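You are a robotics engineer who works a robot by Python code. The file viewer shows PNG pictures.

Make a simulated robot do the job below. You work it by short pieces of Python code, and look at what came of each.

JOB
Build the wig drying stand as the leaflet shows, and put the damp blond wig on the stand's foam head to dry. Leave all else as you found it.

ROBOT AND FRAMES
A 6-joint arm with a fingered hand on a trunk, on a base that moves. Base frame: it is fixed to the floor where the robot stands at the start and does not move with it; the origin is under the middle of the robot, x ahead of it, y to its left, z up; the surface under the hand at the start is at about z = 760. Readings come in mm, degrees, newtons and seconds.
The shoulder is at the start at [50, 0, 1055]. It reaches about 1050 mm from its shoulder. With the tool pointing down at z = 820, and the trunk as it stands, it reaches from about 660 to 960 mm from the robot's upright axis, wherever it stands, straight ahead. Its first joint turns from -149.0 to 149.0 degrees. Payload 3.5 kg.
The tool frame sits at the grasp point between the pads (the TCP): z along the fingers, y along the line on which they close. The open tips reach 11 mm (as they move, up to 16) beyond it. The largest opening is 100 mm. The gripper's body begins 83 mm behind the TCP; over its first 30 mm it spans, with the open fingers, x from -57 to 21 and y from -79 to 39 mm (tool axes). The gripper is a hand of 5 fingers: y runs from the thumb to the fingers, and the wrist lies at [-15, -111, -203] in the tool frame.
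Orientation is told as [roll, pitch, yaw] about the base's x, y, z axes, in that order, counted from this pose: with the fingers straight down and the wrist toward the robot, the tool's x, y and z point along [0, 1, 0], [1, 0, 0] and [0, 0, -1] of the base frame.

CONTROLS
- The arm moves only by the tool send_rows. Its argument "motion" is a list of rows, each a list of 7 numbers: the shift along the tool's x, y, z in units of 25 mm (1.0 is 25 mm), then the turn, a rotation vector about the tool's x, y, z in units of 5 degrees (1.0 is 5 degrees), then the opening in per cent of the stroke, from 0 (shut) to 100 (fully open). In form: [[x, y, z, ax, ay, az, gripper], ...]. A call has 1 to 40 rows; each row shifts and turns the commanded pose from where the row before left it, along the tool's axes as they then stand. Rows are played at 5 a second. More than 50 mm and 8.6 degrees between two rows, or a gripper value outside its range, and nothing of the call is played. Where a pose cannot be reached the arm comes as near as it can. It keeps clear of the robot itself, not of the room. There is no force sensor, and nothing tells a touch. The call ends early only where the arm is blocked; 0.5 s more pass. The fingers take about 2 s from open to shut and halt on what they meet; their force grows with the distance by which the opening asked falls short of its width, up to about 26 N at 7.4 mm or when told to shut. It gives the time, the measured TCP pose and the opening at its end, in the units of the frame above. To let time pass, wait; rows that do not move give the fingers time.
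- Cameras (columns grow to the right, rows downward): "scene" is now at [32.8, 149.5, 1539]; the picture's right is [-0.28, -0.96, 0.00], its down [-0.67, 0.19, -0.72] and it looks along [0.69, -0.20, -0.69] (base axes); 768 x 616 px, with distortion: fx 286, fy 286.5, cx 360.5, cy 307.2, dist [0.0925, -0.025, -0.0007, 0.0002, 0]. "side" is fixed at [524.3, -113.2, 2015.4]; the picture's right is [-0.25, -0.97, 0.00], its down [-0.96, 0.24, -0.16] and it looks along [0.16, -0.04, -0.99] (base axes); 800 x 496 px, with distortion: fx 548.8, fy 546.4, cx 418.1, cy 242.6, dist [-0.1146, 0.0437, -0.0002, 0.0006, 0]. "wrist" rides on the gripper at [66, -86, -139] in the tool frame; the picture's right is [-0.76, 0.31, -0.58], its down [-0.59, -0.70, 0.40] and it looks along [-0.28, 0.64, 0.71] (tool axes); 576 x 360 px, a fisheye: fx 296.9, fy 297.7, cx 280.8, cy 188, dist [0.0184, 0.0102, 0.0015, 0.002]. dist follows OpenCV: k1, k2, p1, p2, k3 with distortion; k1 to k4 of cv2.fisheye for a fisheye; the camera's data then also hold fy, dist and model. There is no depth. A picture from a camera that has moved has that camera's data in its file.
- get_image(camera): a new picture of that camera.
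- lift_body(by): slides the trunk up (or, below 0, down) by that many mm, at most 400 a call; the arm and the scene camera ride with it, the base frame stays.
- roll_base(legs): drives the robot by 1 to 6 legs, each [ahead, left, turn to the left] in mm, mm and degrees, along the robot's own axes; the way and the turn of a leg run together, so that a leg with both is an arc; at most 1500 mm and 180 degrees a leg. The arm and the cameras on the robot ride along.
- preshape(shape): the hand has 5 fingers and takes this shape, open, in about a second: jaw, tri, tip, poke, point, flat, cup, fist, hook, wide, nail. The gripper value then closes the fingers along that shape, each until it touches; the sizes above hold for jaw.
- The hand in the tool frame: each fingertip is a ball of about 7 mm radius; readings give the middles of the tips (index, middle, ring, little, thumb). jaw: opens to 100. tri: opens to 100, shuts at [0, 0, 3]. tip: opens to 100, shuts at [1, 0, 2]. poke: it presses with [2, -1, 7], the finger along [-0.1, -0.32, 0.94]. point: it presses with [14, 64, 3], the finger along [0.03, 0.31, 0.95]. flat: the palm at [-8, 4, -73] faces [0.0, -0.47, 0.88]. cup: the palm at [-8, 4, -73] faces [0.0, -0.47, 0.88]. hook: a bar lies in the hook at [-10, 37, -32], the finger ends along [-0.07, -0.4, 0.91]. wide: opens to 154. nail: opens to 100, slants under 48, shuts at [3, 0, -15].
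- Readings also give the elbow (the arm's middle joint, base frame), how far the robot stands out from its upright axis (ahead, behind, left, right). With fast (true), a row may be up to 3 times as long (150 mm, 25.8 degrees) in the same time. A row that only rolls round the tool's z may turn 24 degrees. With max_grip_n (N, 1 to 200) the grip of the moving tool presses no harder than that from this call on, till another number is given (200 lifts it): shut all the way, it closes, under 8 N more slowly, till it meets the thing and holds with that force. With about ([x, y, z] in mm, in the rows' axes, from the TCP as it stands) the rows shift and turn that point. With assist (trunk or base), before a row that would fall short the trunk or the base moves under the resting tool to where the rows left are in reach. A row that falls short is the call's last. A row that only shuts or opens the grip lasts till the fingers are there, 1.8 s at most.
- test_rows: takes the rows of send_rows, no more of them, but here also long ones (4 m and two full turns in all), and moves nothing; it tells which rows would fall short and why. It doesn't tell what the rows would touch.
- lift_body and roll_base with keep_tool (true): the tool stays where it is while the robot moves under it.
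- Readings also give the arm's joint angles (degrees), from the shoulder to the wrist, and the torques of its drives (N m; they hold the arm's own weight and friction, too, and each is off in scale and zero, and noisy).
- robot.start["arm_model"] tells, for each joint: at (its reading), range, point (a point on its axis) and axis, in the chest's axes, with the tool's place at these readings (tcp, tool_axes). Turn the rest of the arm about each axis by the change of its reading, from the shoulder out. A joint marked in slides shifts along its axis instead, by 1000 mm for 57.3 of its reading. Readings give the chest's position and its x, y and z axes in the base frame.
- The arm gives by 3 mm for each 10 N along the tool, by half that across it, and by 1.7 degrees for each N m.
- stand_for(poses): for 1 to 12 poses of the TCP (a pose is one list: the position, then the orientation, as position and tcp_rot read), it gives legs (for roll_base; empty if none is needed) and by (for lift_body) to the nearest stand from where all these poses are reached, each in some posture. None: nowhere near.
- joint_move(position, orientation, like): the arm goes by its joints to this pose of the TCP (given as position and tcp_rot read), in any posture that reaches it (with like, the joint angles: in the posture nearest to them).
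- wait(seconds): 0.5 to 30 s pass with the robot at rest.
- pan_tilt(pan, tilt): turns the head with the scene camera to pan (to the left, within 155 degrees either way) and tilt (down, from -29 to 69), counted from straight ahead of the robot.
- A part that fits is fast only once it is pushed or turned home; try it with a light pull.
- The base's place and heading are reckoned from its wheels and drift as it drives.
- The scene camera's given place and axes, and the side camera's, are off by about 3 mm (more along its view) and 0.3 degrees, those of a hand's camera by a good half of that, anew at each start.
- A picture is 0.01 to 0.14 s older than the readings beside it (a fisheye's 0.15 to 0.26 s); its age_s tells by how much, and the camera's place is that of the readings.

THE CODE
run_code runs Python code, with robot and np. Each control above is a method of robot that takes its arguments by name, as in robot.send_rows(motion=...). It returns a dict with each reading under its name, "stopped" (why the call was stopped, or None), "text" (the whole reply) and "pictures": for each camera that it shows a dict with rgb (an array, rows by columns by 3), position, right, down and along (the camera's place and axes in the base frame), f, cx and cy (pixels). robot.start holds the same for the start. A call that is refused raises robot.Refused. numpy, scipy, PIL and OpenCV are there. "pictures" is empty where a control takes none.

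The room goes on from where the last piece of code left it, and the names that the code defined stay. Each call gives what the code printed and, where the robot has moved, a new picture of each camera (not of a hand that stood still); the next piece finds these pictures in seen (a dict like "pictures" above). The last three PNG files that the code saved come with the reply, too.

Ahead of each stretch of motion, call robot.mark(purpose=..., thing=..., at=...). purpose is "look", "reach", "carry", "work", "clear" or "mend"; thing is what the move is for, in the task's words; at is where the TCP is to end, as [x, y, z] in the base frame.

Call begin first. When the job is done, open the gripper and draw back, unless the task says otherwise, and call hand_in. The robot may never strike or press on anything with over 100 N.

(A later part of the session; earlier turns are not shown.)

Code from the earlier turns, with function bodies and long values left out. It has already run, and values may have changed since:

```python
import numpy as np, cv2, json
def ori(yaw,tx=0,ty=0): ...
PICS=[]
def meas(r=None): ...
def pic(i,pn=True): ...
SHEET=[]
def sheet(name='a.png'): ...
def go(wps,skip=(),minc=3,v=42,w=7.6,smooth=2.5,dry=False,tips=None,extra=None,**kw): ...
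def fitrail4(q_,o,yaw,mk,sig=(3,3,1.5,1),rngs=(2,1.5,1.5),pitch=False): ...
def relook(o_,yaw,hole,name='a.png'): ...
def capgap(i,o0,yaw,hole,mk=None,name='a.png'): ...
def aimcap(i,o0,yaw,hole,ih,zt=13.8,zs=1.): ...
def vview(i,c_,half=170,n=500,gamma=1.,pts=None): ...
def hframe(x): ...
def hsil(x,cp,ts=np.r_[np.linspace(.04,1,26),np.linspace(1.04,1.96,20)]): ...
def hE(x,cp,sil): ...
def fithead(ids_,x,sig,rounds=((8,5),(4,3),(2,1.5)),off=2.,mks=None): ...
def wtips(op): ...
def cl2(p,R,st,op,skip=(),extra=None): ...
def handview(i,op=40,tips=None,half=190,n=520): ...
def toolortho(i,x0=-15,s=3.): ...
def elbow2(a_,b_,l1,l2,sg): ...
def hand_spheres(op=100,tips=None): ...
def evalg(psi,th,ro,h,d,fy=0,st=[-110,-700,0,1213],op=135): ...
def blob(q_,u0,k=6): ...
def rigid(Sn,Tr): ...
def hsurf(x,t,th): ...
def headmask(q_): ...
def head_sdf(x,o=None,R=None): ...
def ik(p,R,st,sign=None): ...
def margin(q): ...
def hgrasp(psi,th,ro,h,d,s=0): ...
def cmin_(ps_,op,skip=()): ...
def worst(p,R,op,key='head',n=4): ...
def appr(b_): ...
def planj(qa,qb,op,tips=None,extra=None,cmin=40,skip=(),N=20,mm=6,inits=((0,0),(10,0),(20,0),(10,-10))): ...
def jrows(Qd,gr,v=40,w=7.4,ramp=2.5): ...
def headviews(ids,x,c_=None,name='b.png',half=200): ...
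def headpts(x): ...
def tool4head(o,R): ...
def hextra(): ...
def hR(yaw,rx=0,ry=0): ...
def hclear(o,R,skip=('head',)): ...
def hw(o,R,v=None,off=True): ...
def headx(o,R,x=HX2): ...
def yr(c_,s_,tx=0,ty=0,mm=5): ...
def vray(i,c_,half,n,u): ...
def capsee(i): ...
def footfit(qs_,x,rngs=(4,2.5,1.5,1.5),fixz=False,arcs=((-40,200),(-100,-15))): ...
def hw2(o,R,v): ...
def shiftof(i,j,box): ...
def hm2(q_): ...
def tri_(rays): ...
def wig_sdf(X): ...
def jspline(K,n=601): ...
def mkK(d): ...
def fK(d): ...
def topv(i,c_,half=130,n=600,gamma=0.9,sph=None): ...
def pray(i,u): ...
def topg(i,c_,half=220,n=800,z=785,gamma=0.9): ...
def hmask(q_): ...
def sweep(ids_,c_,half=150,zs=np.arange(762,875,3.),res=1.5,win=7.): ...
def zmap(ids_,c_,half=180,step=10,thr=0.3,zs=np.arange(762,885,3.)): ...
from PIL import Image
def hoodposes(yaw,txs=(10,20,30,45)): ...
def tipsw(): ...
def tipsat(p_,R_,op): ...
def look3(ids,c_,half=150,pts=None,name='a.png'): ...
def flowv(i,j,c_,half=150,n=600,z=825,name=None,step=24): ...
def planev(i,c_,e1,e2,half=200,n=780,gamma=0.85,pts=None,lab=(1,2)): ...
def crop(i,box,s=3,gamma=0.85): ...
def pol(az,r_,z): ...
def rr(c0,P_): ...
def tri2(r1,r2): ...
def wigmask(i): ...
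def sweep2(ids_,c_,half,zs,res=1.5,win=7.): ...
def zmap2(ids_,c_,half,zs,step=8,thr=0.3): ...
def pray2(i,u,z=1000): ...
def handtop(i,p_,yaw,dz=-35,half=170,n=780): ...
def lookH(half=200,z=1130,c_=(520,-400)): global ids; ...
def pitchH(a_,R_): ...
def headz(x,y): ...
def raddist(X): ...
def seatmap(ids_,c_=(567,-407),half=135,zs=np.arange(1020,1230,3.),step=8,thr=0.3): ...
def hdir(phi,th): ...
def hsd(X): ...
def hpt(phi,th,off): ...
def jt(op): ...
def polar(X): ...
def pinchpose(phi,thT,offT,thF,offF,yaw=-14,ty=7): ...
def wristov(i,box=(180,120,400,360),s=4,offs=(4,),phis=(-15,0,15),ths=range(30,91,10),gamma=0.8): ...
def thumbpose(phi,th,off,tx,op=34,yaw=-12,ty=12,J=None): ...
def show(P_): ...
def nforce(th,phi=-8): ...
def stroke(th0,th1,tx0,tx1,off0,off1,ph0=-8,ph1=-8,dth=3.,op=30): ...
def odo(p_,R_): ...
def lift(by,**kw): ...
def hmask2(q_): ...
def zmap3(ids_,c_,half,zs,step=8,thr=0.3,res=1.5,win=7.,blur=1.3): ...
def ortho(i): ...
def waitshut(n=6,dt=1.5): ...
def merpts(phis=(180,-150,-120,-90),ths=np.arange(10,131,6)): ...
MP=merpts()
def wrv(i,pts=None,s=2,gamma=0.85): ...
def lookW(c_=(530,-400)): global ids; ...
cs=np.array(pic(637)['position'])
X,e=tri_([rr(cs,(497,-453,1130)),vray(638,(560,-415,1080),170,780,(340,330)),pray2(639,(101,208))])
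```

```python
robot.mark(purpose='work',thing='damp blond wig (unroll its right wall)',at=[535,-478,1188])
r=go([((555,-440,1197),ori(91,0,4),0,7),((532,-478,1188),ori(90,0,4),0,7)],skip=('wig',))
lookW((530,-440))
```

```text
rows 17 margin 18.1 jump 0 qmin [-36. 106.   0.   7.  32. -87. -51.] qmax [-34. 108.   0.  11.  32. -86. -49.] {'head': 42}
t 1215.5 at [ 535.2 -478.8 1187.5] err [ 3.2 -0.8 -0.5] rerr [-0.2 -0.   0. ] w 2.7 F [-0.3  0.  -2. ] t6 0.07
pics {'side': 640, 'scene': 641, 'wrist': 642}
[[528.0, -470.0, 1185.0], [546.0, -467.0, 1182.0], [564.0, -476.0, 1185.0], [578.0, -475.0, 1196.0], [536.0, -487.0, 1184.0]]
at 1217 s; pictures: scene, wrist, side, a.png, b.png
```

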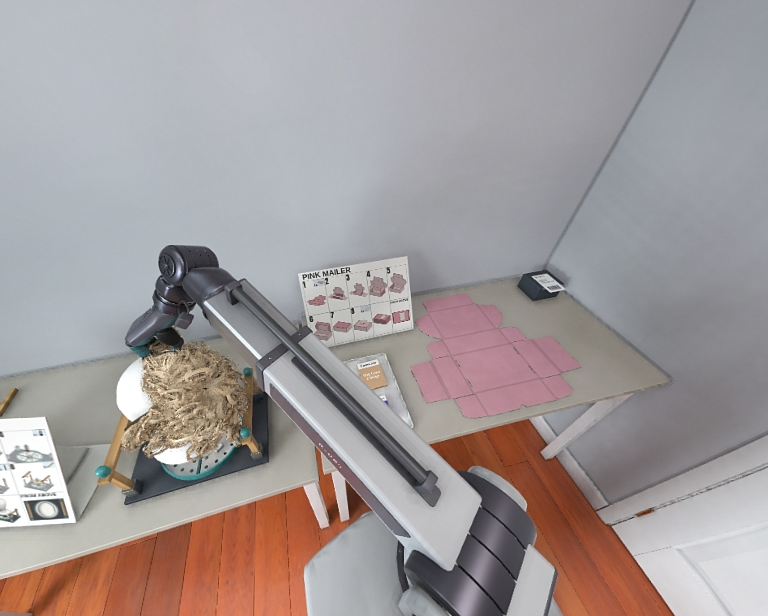

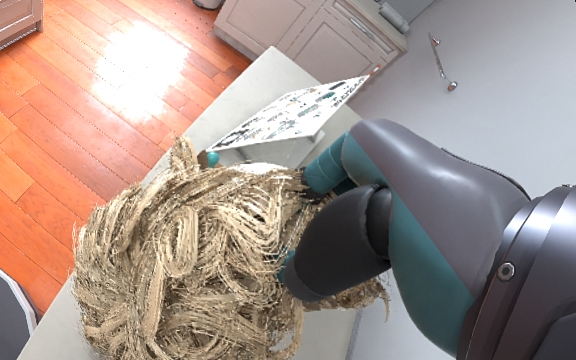

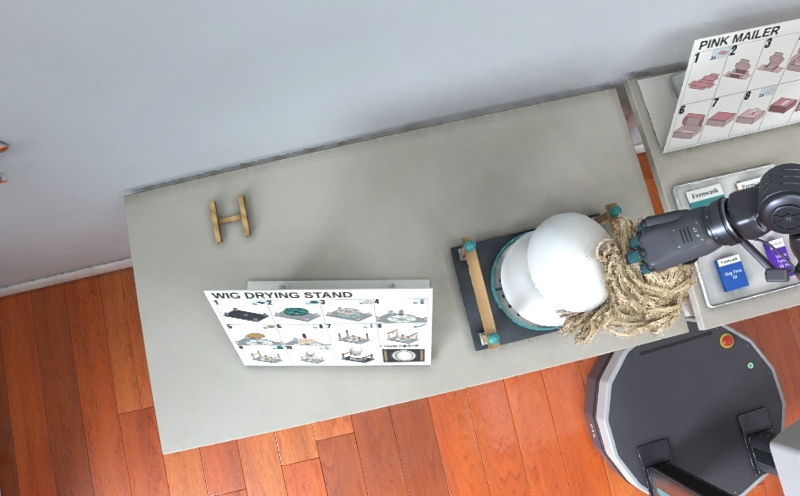

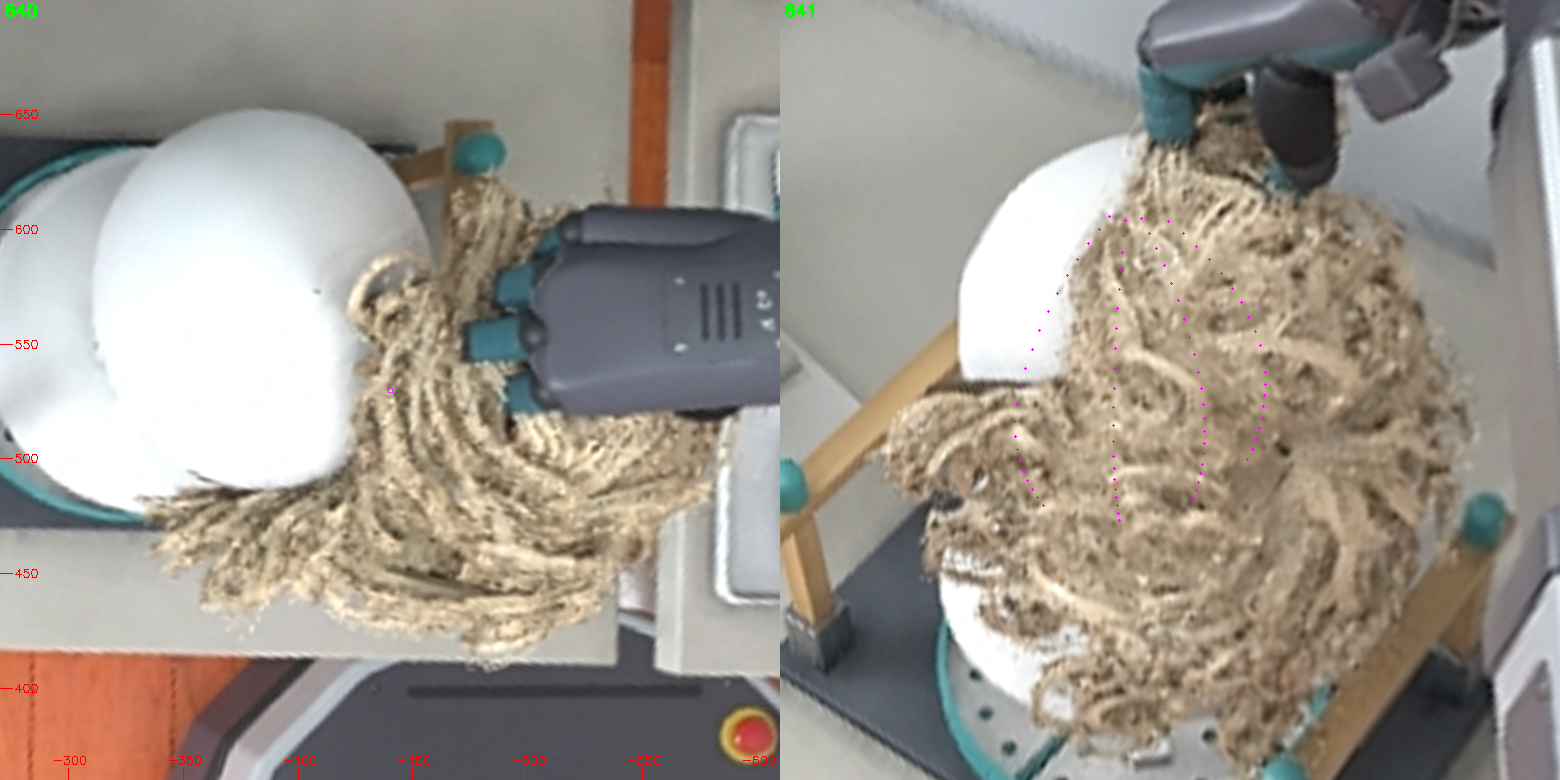

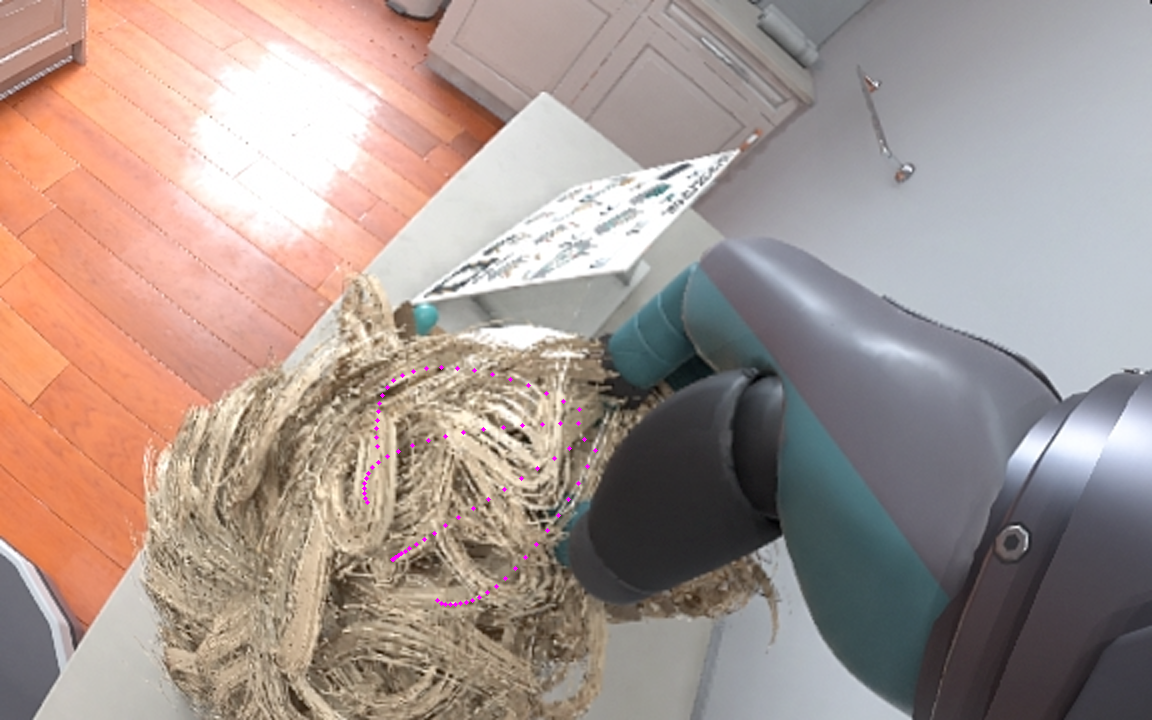

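```python
robot.mark(purpose='carry',thing='damp blond wig',at=[630,-407,1150])
r=go([((558,-470,1186),ori(90,0,4),0,6),((580,-435,1184),ori(90,0,4),0,6)],skip=('wig',))
lookW((550,-420))
```

```text
rows 15 margin 17.5 jump 0 qmin [-35. 105.   0.   7.  32. -87. -51.] qmax [-33. 107.   0.  10.  32. -85. -50.] {'head': 35}
t 1221.9 at [ 583.5 -434.  1183.2] err [ 3.5  1.  -0.8] rerr [-0.3  0.1  0. ] w 2.7 F [-0.5 -0.8 -0.3] t6 0.03
pics {'side': 643, 'scene': 644, 'wrist': 645}
[[576.0, -425.0, 1181.0], [594.0, -422.0, 1177.0], [612.0, -431.0, 1181.0], [627.0, -430.0, 1192.0], [584.0, -442.0, 1180.0]]
at 1223 s; pictures: scene, wrist, side, a.png, b.png
```

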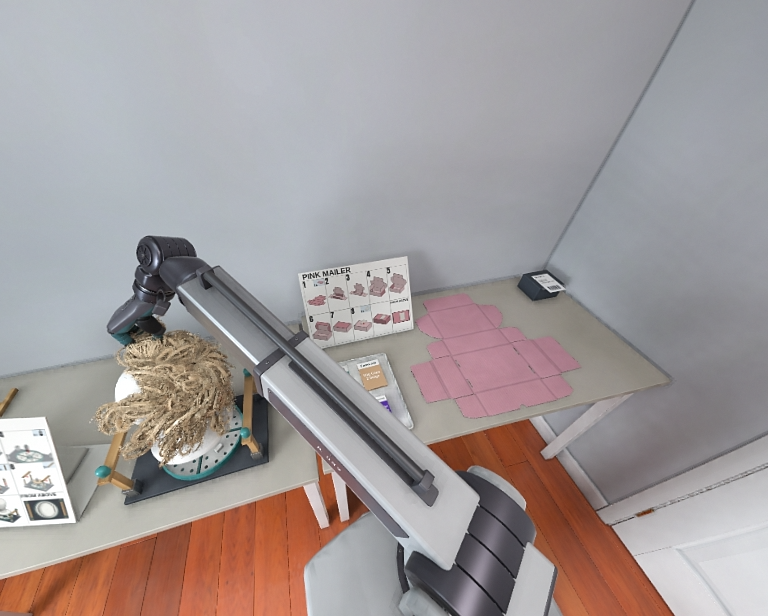

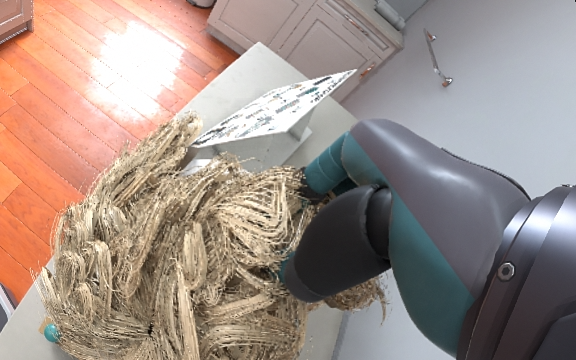

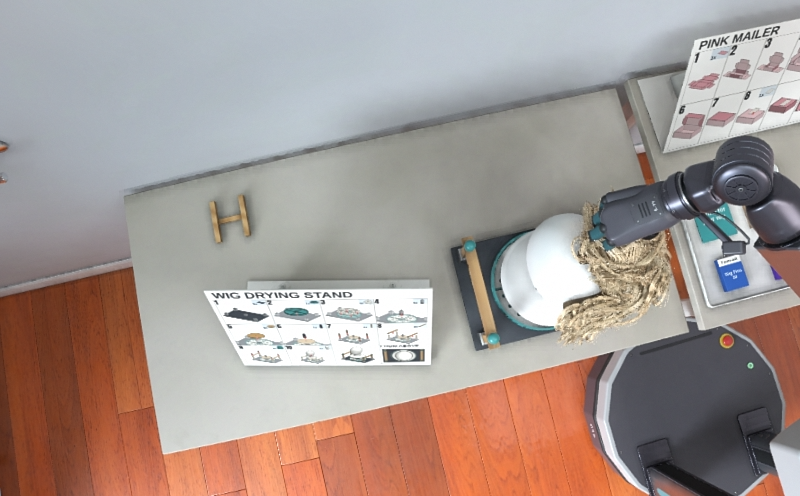

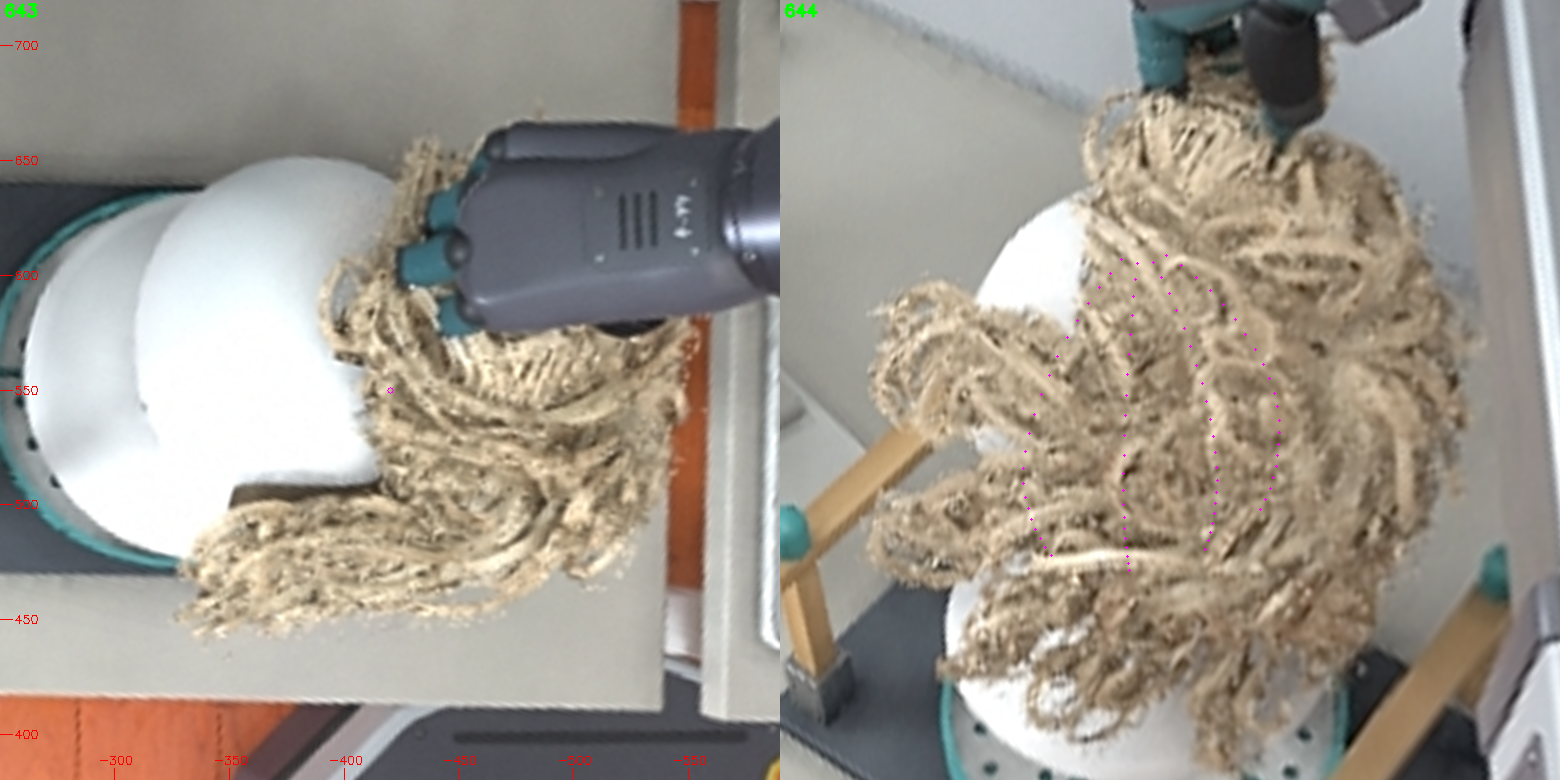

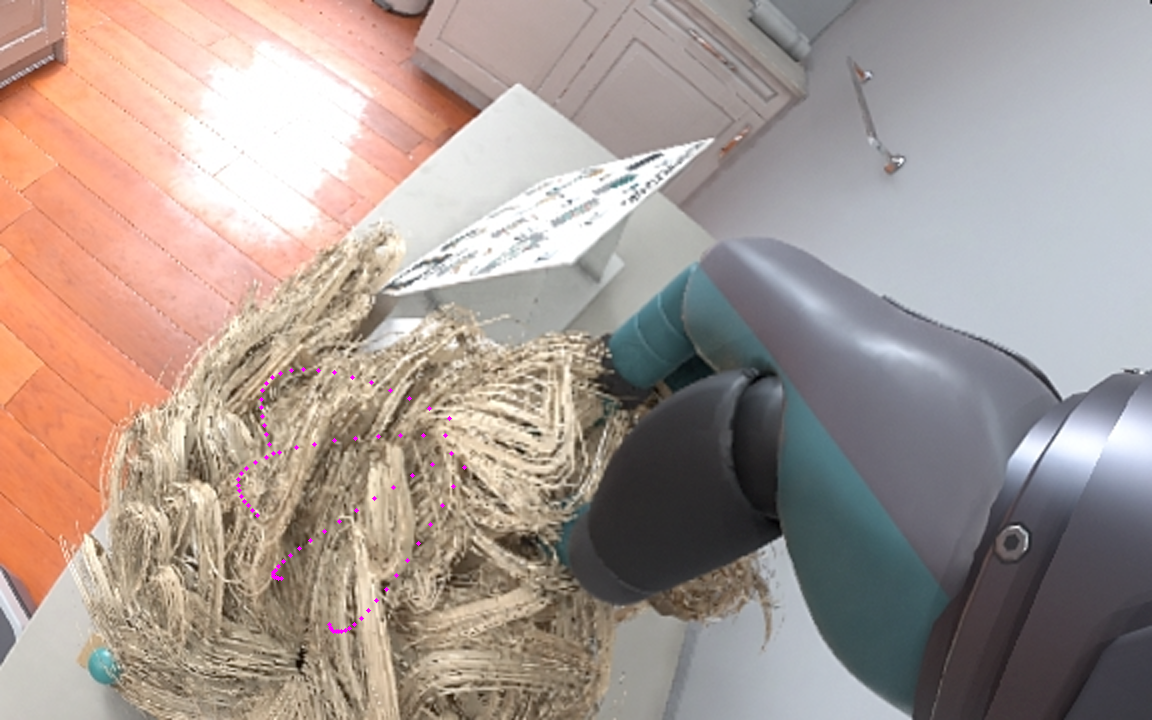

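```python
X,e=tri_([vray(644,(550,-435,1080),170,780,(1315-780,372)),pray2(645,(150,330))]); print('whorl',X,e,polar(X))
r=go([((578,-405,1204),ori(90,0,4),0,6),((580,-365,1200),ori(90,0,4),0,5)],skip=('wig',))
lookW((550,-410))
```

```text
whorl [ 548.56 -507.17 1135.38] [0.2, 0.2] (-101, 54, 49)
rows 18 margin 19.8 jump 0 qmin [-40. 106.   0.  10.  30. -85. -50.] qmax [-35. 107.   0.  13.  32. -83. -46.] {'head': 35}
t 1226.8 at [ 582.  -365.7 1199.5] err [ 2.  -0.7 -0.5] rerr [-0.3 -0.   0. ] w 2.7 F [-0.3 -0.5 -0.9] t6 0.03
pics {'side': 646, 'scene': 647, 'wrist': 648}
[[575.0, -357.0, 1197.0], [593.0, -354.0, 1194.0], [610.0, -363.0, 1197.0], [625.0, -362.0, 1208.0], [582.0, -374.0, 1196.0]]
at 1229 s; pictures: scene, wrist, side, a.png, b.png
```

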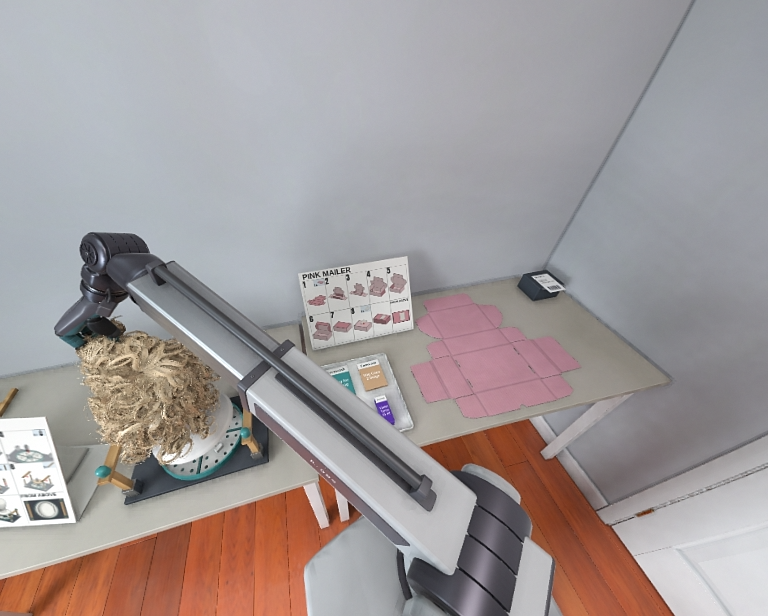

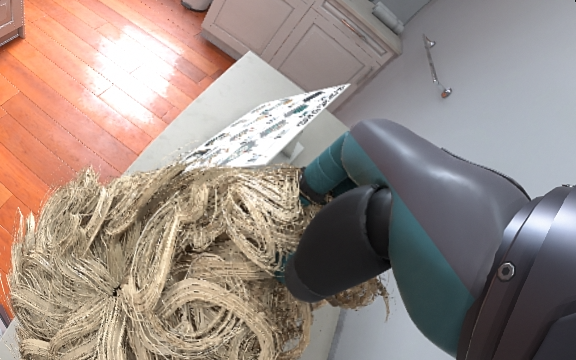

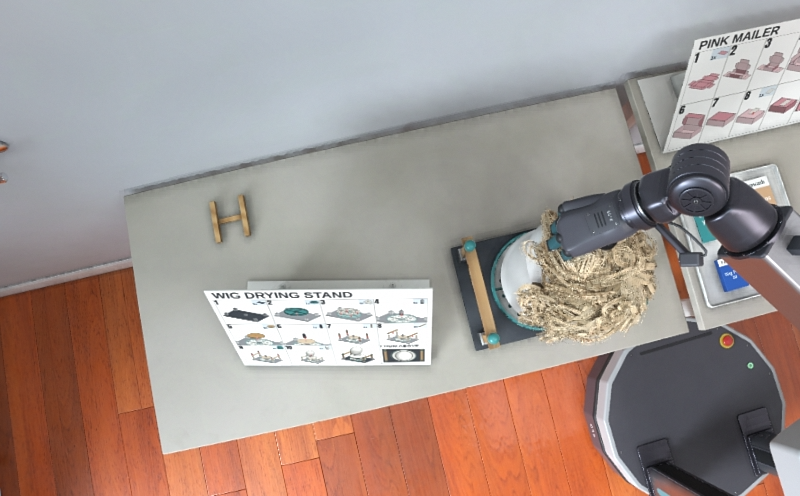

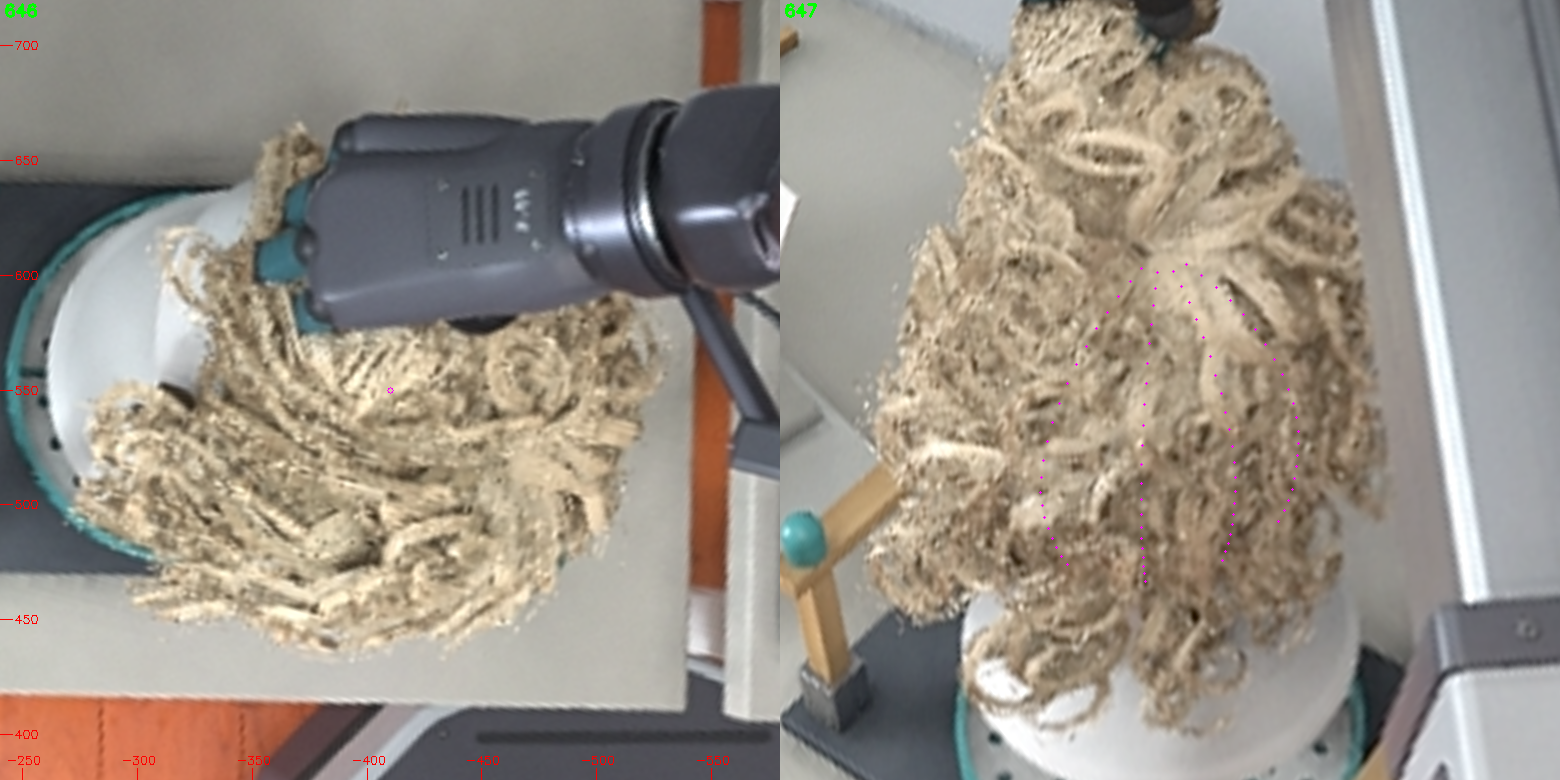

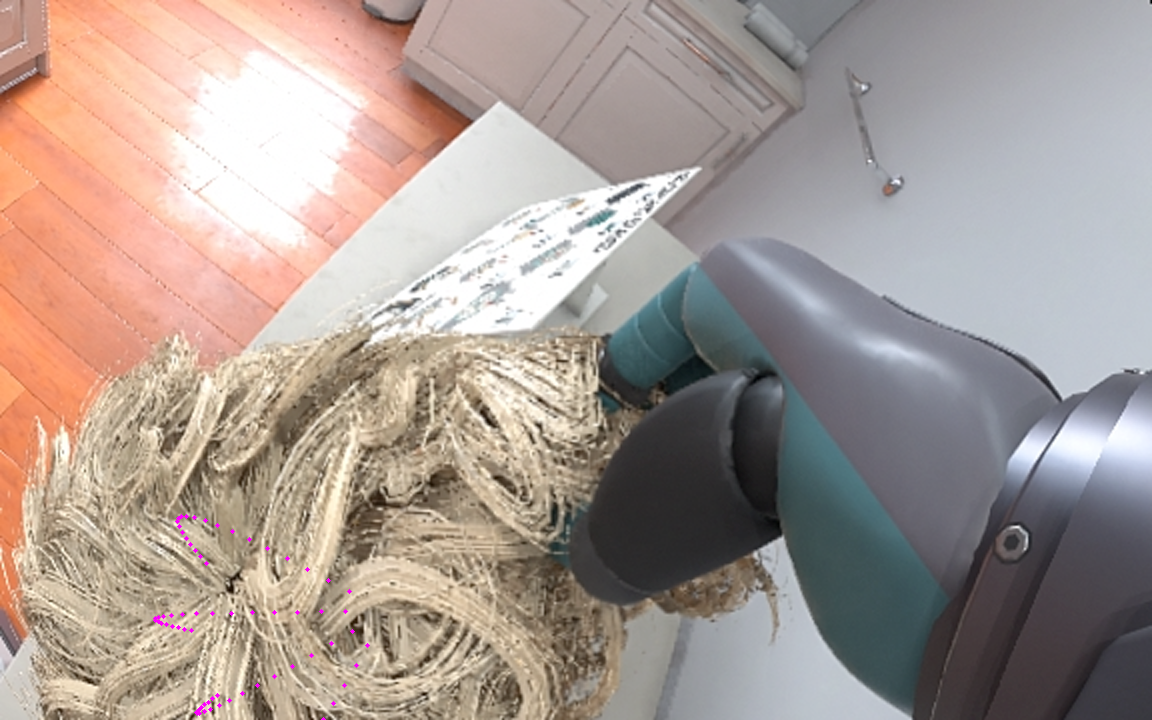

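```python
X,e=tri_([vray(647,(550,-425,1080),170,780,(1140-780,250)),pray2(648,(116,292))]); print('whorl',X,e,polar(X))
p,R=meas() if isinstance(meas(),tuple) else (None,None)
print(p, np.linalg.norm(p-X), np.degrees(np.arctan2(p[1]-X[1],p[0]-X[0])))
seatmap([646,647],c_=(560,-407),half=135,thr=0.35)
SHEET.clear(); SHEET.append(topg(646,(540,-410),140,780,z=1150,gamma=1.1)); SHEET.append(vview(647,(560,-420,1090),190,780,gamma=0.9)); sheet('a.png')
```

```text
whorl [ 520.86 -432.05 1187.74] [0.2, 0.2] (-152, 23, 57)
[ 581.97 -365.74 1199.5 ] 90.93963661190406 47.3363126592511
      -278 -290 -302 -314 -326 -338 -350 -362 -374 -386 -398 -410 -422 -434 -446 -459 -471 -483 -495 -507 -519 -531
  688    .    .    .    .    .    .    .    .    .    .    .    .    .    .    .    .    .    .    .    .    .    .
  676    .    .    .    .    .    .    .    .    .    .    .    .    .    .    .    .    .    .    .    .    .    .
  664    .    .    .    .    .    .    .    .    .    .    .    .    .    .    .    .    .    .    .    .    .    .
  652    .    .    .    .    .    .    .    .    .    .    .    .    .    .    .    .    .    .    .    .    .    .
  640    .    .    .    .    .    .    .    .    .    .    .    .    .    .    .    .    .    .    .    .    .    .
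  628    .    .    .    .    .    .    .    .    .    .    .    .    .    .    .    .    .    .    .    .    .    .
  616    .    .    .    .    .    .    .    .    .    .    .    .    .    .    .    .    .    .    .    .    .    .
  604    .    .    .    .    .    .    .    .    .    .    .    .    .    .    .    .    .    .    .    .    .    .
  592    .    .    .    .    .    .    .    .    .  -24    .    .    .    .    .    .    .    .    .    .    .    .
  580    .    .    .    .    .    .    .    .    .    .    .    .    .    .    .    .    .    .    .   26    .    .
  568    .    .    .    .    .    .    .    .    .    .    .    .    .    .    .   53    .    .    .    .    .    .
  556    .    .    .    .    .    .   86    .    .    .   63   87   88    .    .    .    .    .    .    .   42    .
  544    .    .    .    .    .    .   87   83    0    .    .    .    .   90    .    .    .   79    .    .   43    .
  532    .    .    .    .    .    .    .    .    .    .    .    .    .    .    .    .   67   71    .    .    .    .
  520    .    .    .    .    .    .    .    .    .    .    .    .    .   58   61   65   68   73   22   33    .    .
  507    .    .    .    .    .   53   47    .    .    .    .    .    .   -4   65   64   62   68    .    .   54    .
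  495    .    .    .   46    .    .   52   47    .    .    .    .    .    .    .    .   64   70    .    .    .    .
  483    .    .    .    .    .    .    .    .    .    .   -2   -3    9    .    .    .   25    .   48    .    .    .
  471    .    .    .    .    .    .    .    .    .    .    .    9   19    .    .    .    .    .    .    .    .    .
  459    .    .    .    .    .    .    .    .    .    .    .    .   22    .    .    .    .    .    .    .    .    .
  447    .    .    .    .    .    .    .    .    .    .    .    .    .    .    .    .    .    .    .    .    .    .
  435    .    .    .    .    .    .    .    .    .    .    .    .    .    .    .    .    .    .    .    .    .    .
at 1229 s; pictures: a.png
```

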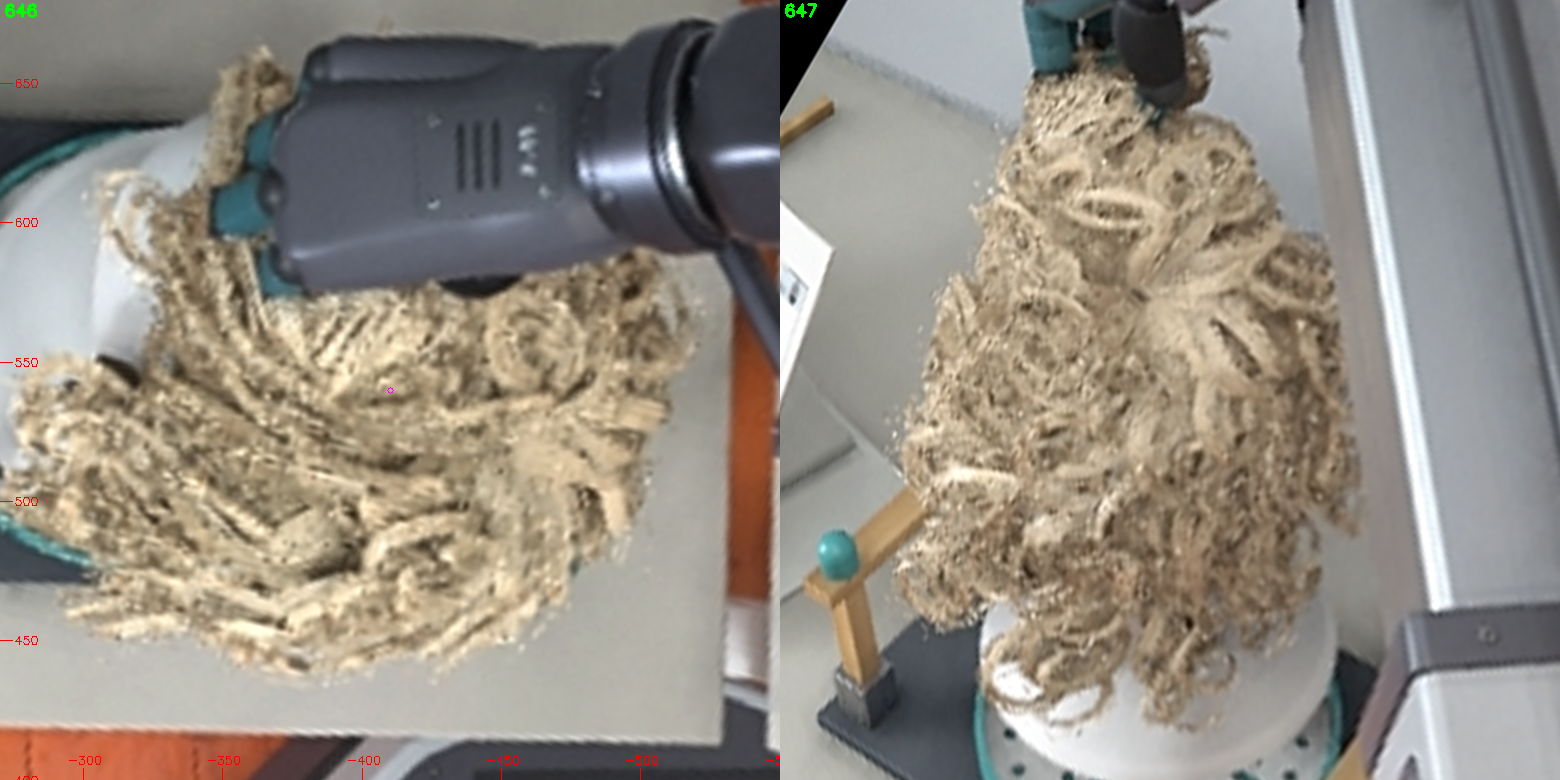

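```python
r=go([((612,-368,1192),ori(84,0,4),0,5),((628,-408,1178),ori(72,0,8),0,5)],skip=('wig',))
lookW((570,-410))
```

```text
rows 20 margin 26.2 jump 1 qmin [-40. 104.   0.  12.  27. -83. -46.] qmax [-35. 106.   0.  13.  30. -78. -33.] {'head': 39}
t 1233.0 at [ 631.5 -408.2 1178.7] err [ 3.5 -0.2  0.7] rerr [-0.22 -0.03  0.4 ] w 2.7 F [-0.8 -0.1 -0. ] t6 -0.02
pics {'side': 649, 'scene': 650, 'wrist': 651}
[[628.0, -397.0, 1178.0], [645.0, -400.0, 1172.0], [659.0, -413.0, 1175.0], [674.0, -417.0, 1185.0], [631.0, -416.0, 1175.0]]
at 1233 s; pictures: scene, wrist, side, a.png, b.png
```

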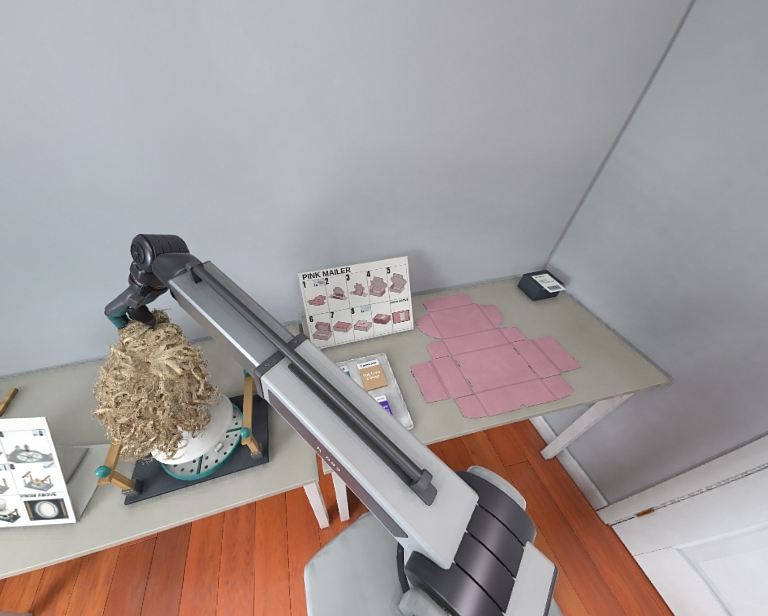

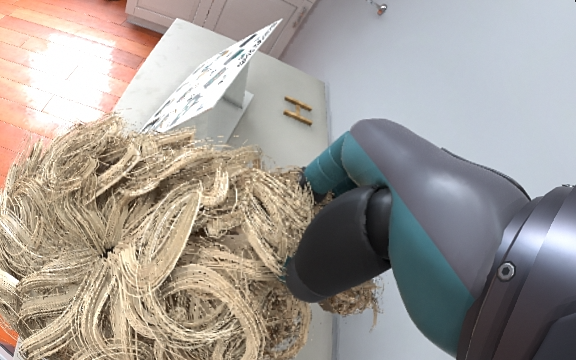

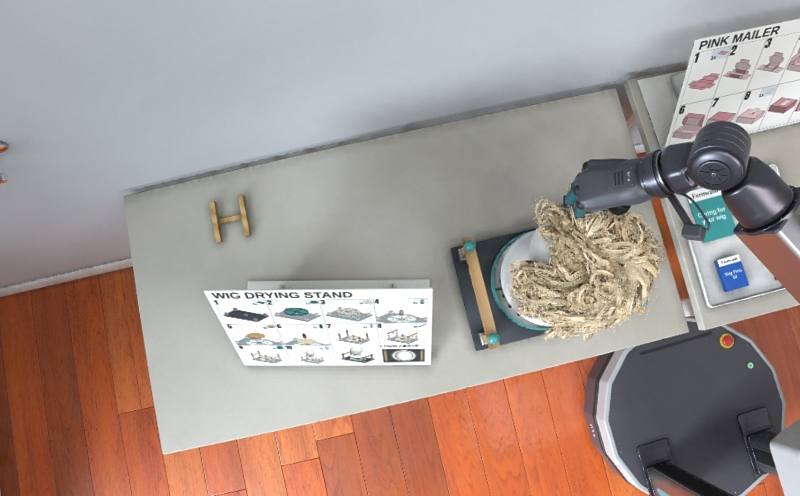

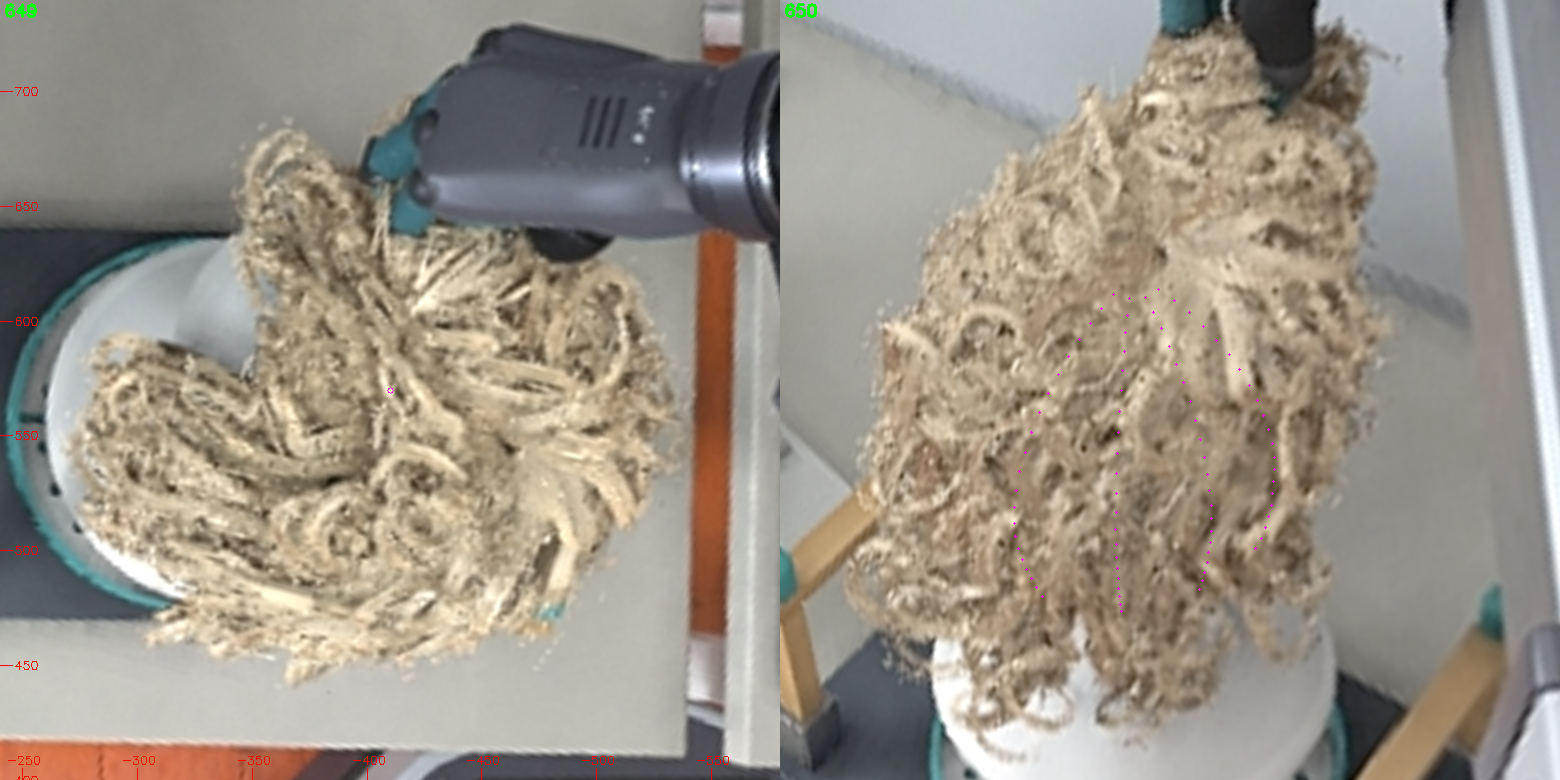

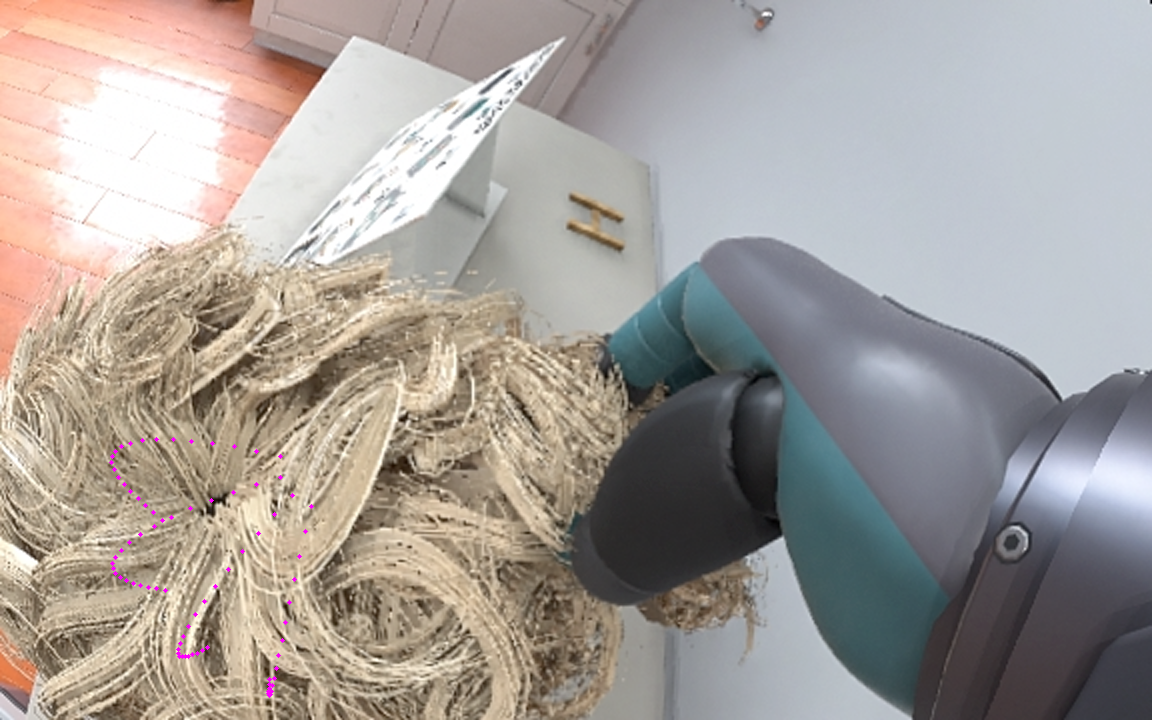

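```python
X,e=tri_([vray(650,(570,-425,1080),170,780,(1165-780,248)),pray2(651,(108,252))]); print('whorl',X,e,polar(X))
p,R=meas(); print(p, np.linalg.norm(p-X), np.degrees(np.arctan2(p[1]-X[1],p[0]-X[0])))
A_=np.hstack([topg(i,(570,-400),170,520,z=1130,gamma=1.0) for i in (562,571,649)])
B_=np.hstack([vview(i,(570,-415,1080),190,520,gamma=0.9) for i in (563,572,650)])
Image.fromarray(np.vstack([A_,B_])).save('a.png')
Image.fromarray(np.vstack([np.hstack([PICS[i]['rgb'] for i in (564,567)]),np.hstack([PICS[i]['rgb'] for i in (573,651)])])).save('b.png')
```

```text
whorl [ 544.27 -441.48 1189.21] [0.8, 0.8] (-124, 18, 55)
[ 631.54 -408.15 1178.7 ] 94.00765916587098 20.897687696943912
at 1233 s; pictures: a.png, b.png
```

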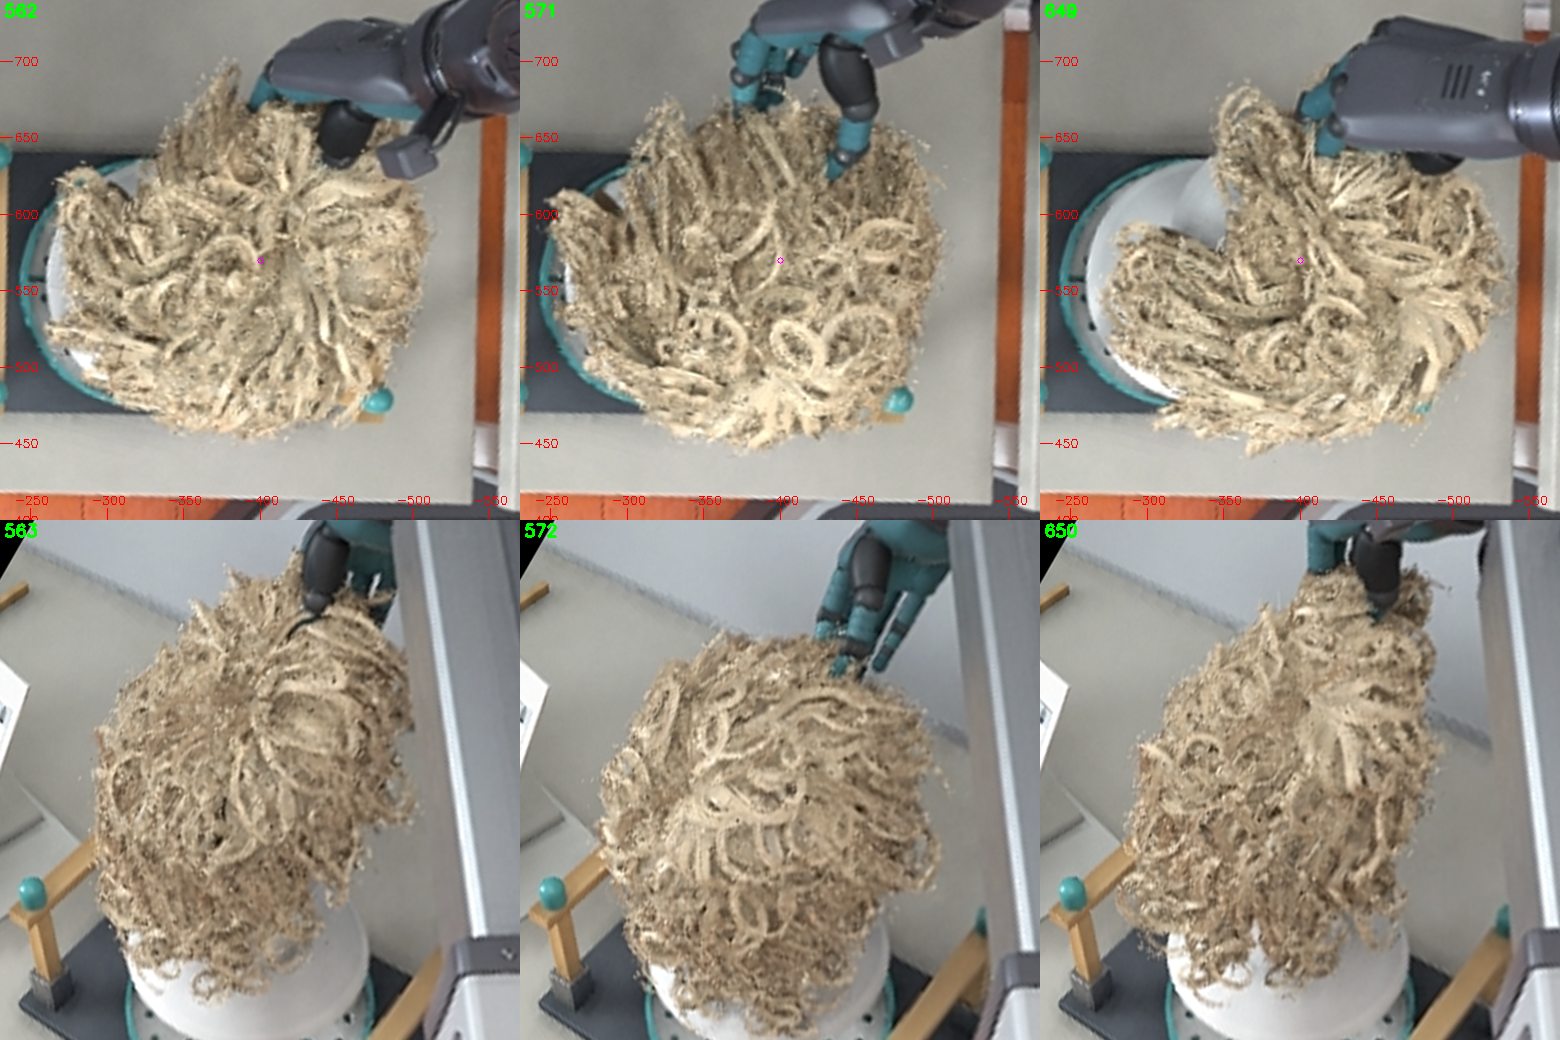

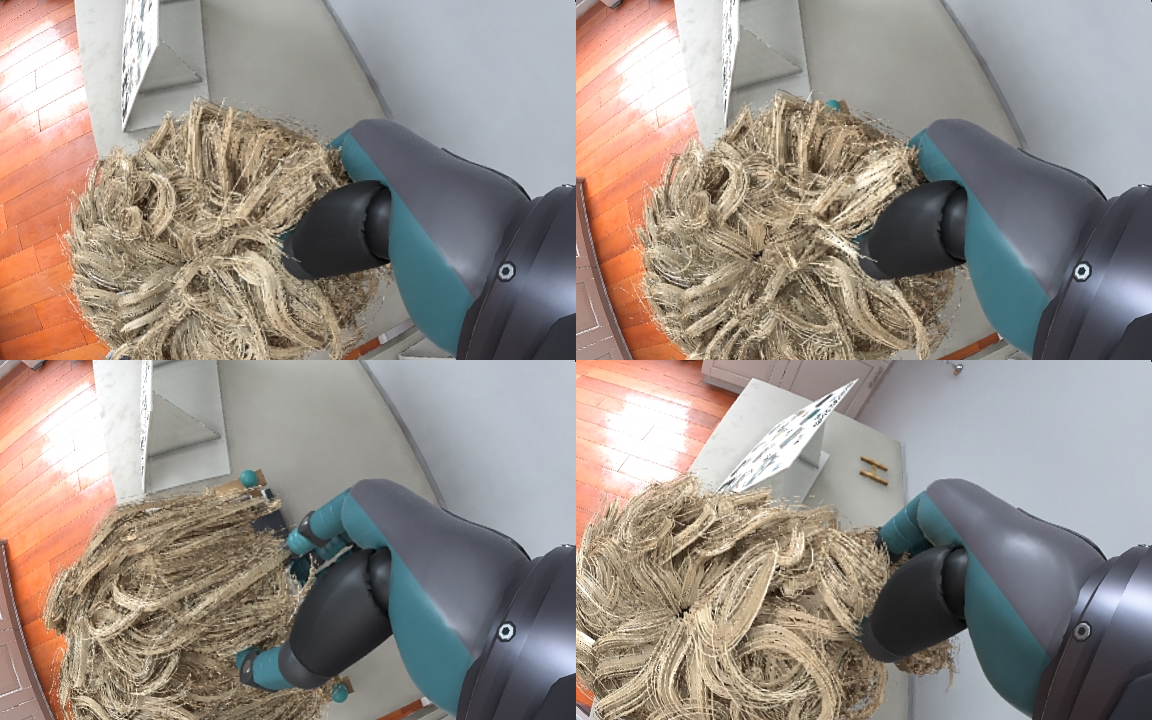

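```python
def whorl_on(iw,u,others):
    cp,d=pray2(iw,u); out=[]
    for z in (1140,1155,1170,1185,1200):
        out.append(cp+d*(z-cp[2])/d[2])
    return np.array(out)
W=whorl_on(567,(182,257),None); print(W.round(0),[polar(w) for w in W])
SHEET.clear(); SHEET.append(vview(566,(570,-415,1130),110,780,gamma=0.9,pts=W)); SHEET.append(vview(565,(570,-415,1130),110,780,gamma=1.1,pts=W)); sheet('a.png')
SHEET.clear(); SHEET.append(vview(566,(600,-460,1060),130,780,gamma=0.8,pts=MP)); SHEET.append(vview(650,(600,-460,1060),130,780,gamma=0.8,pts=MP)); sheet('b.png')
```

```text
[[ 581. -403. 1140.]
 [ 587. -403. 1155.]
 [ 594. -403. 1170.]
 [ 600. -404. 1185.]
 [ 607. -404. 1200.]] [(20, 10, 1), (13, 12, 16), (9, 14, 32), (6, 15, 48), (5, 16, 64)]
at 1233 s; pictures: a.png, b.png
```

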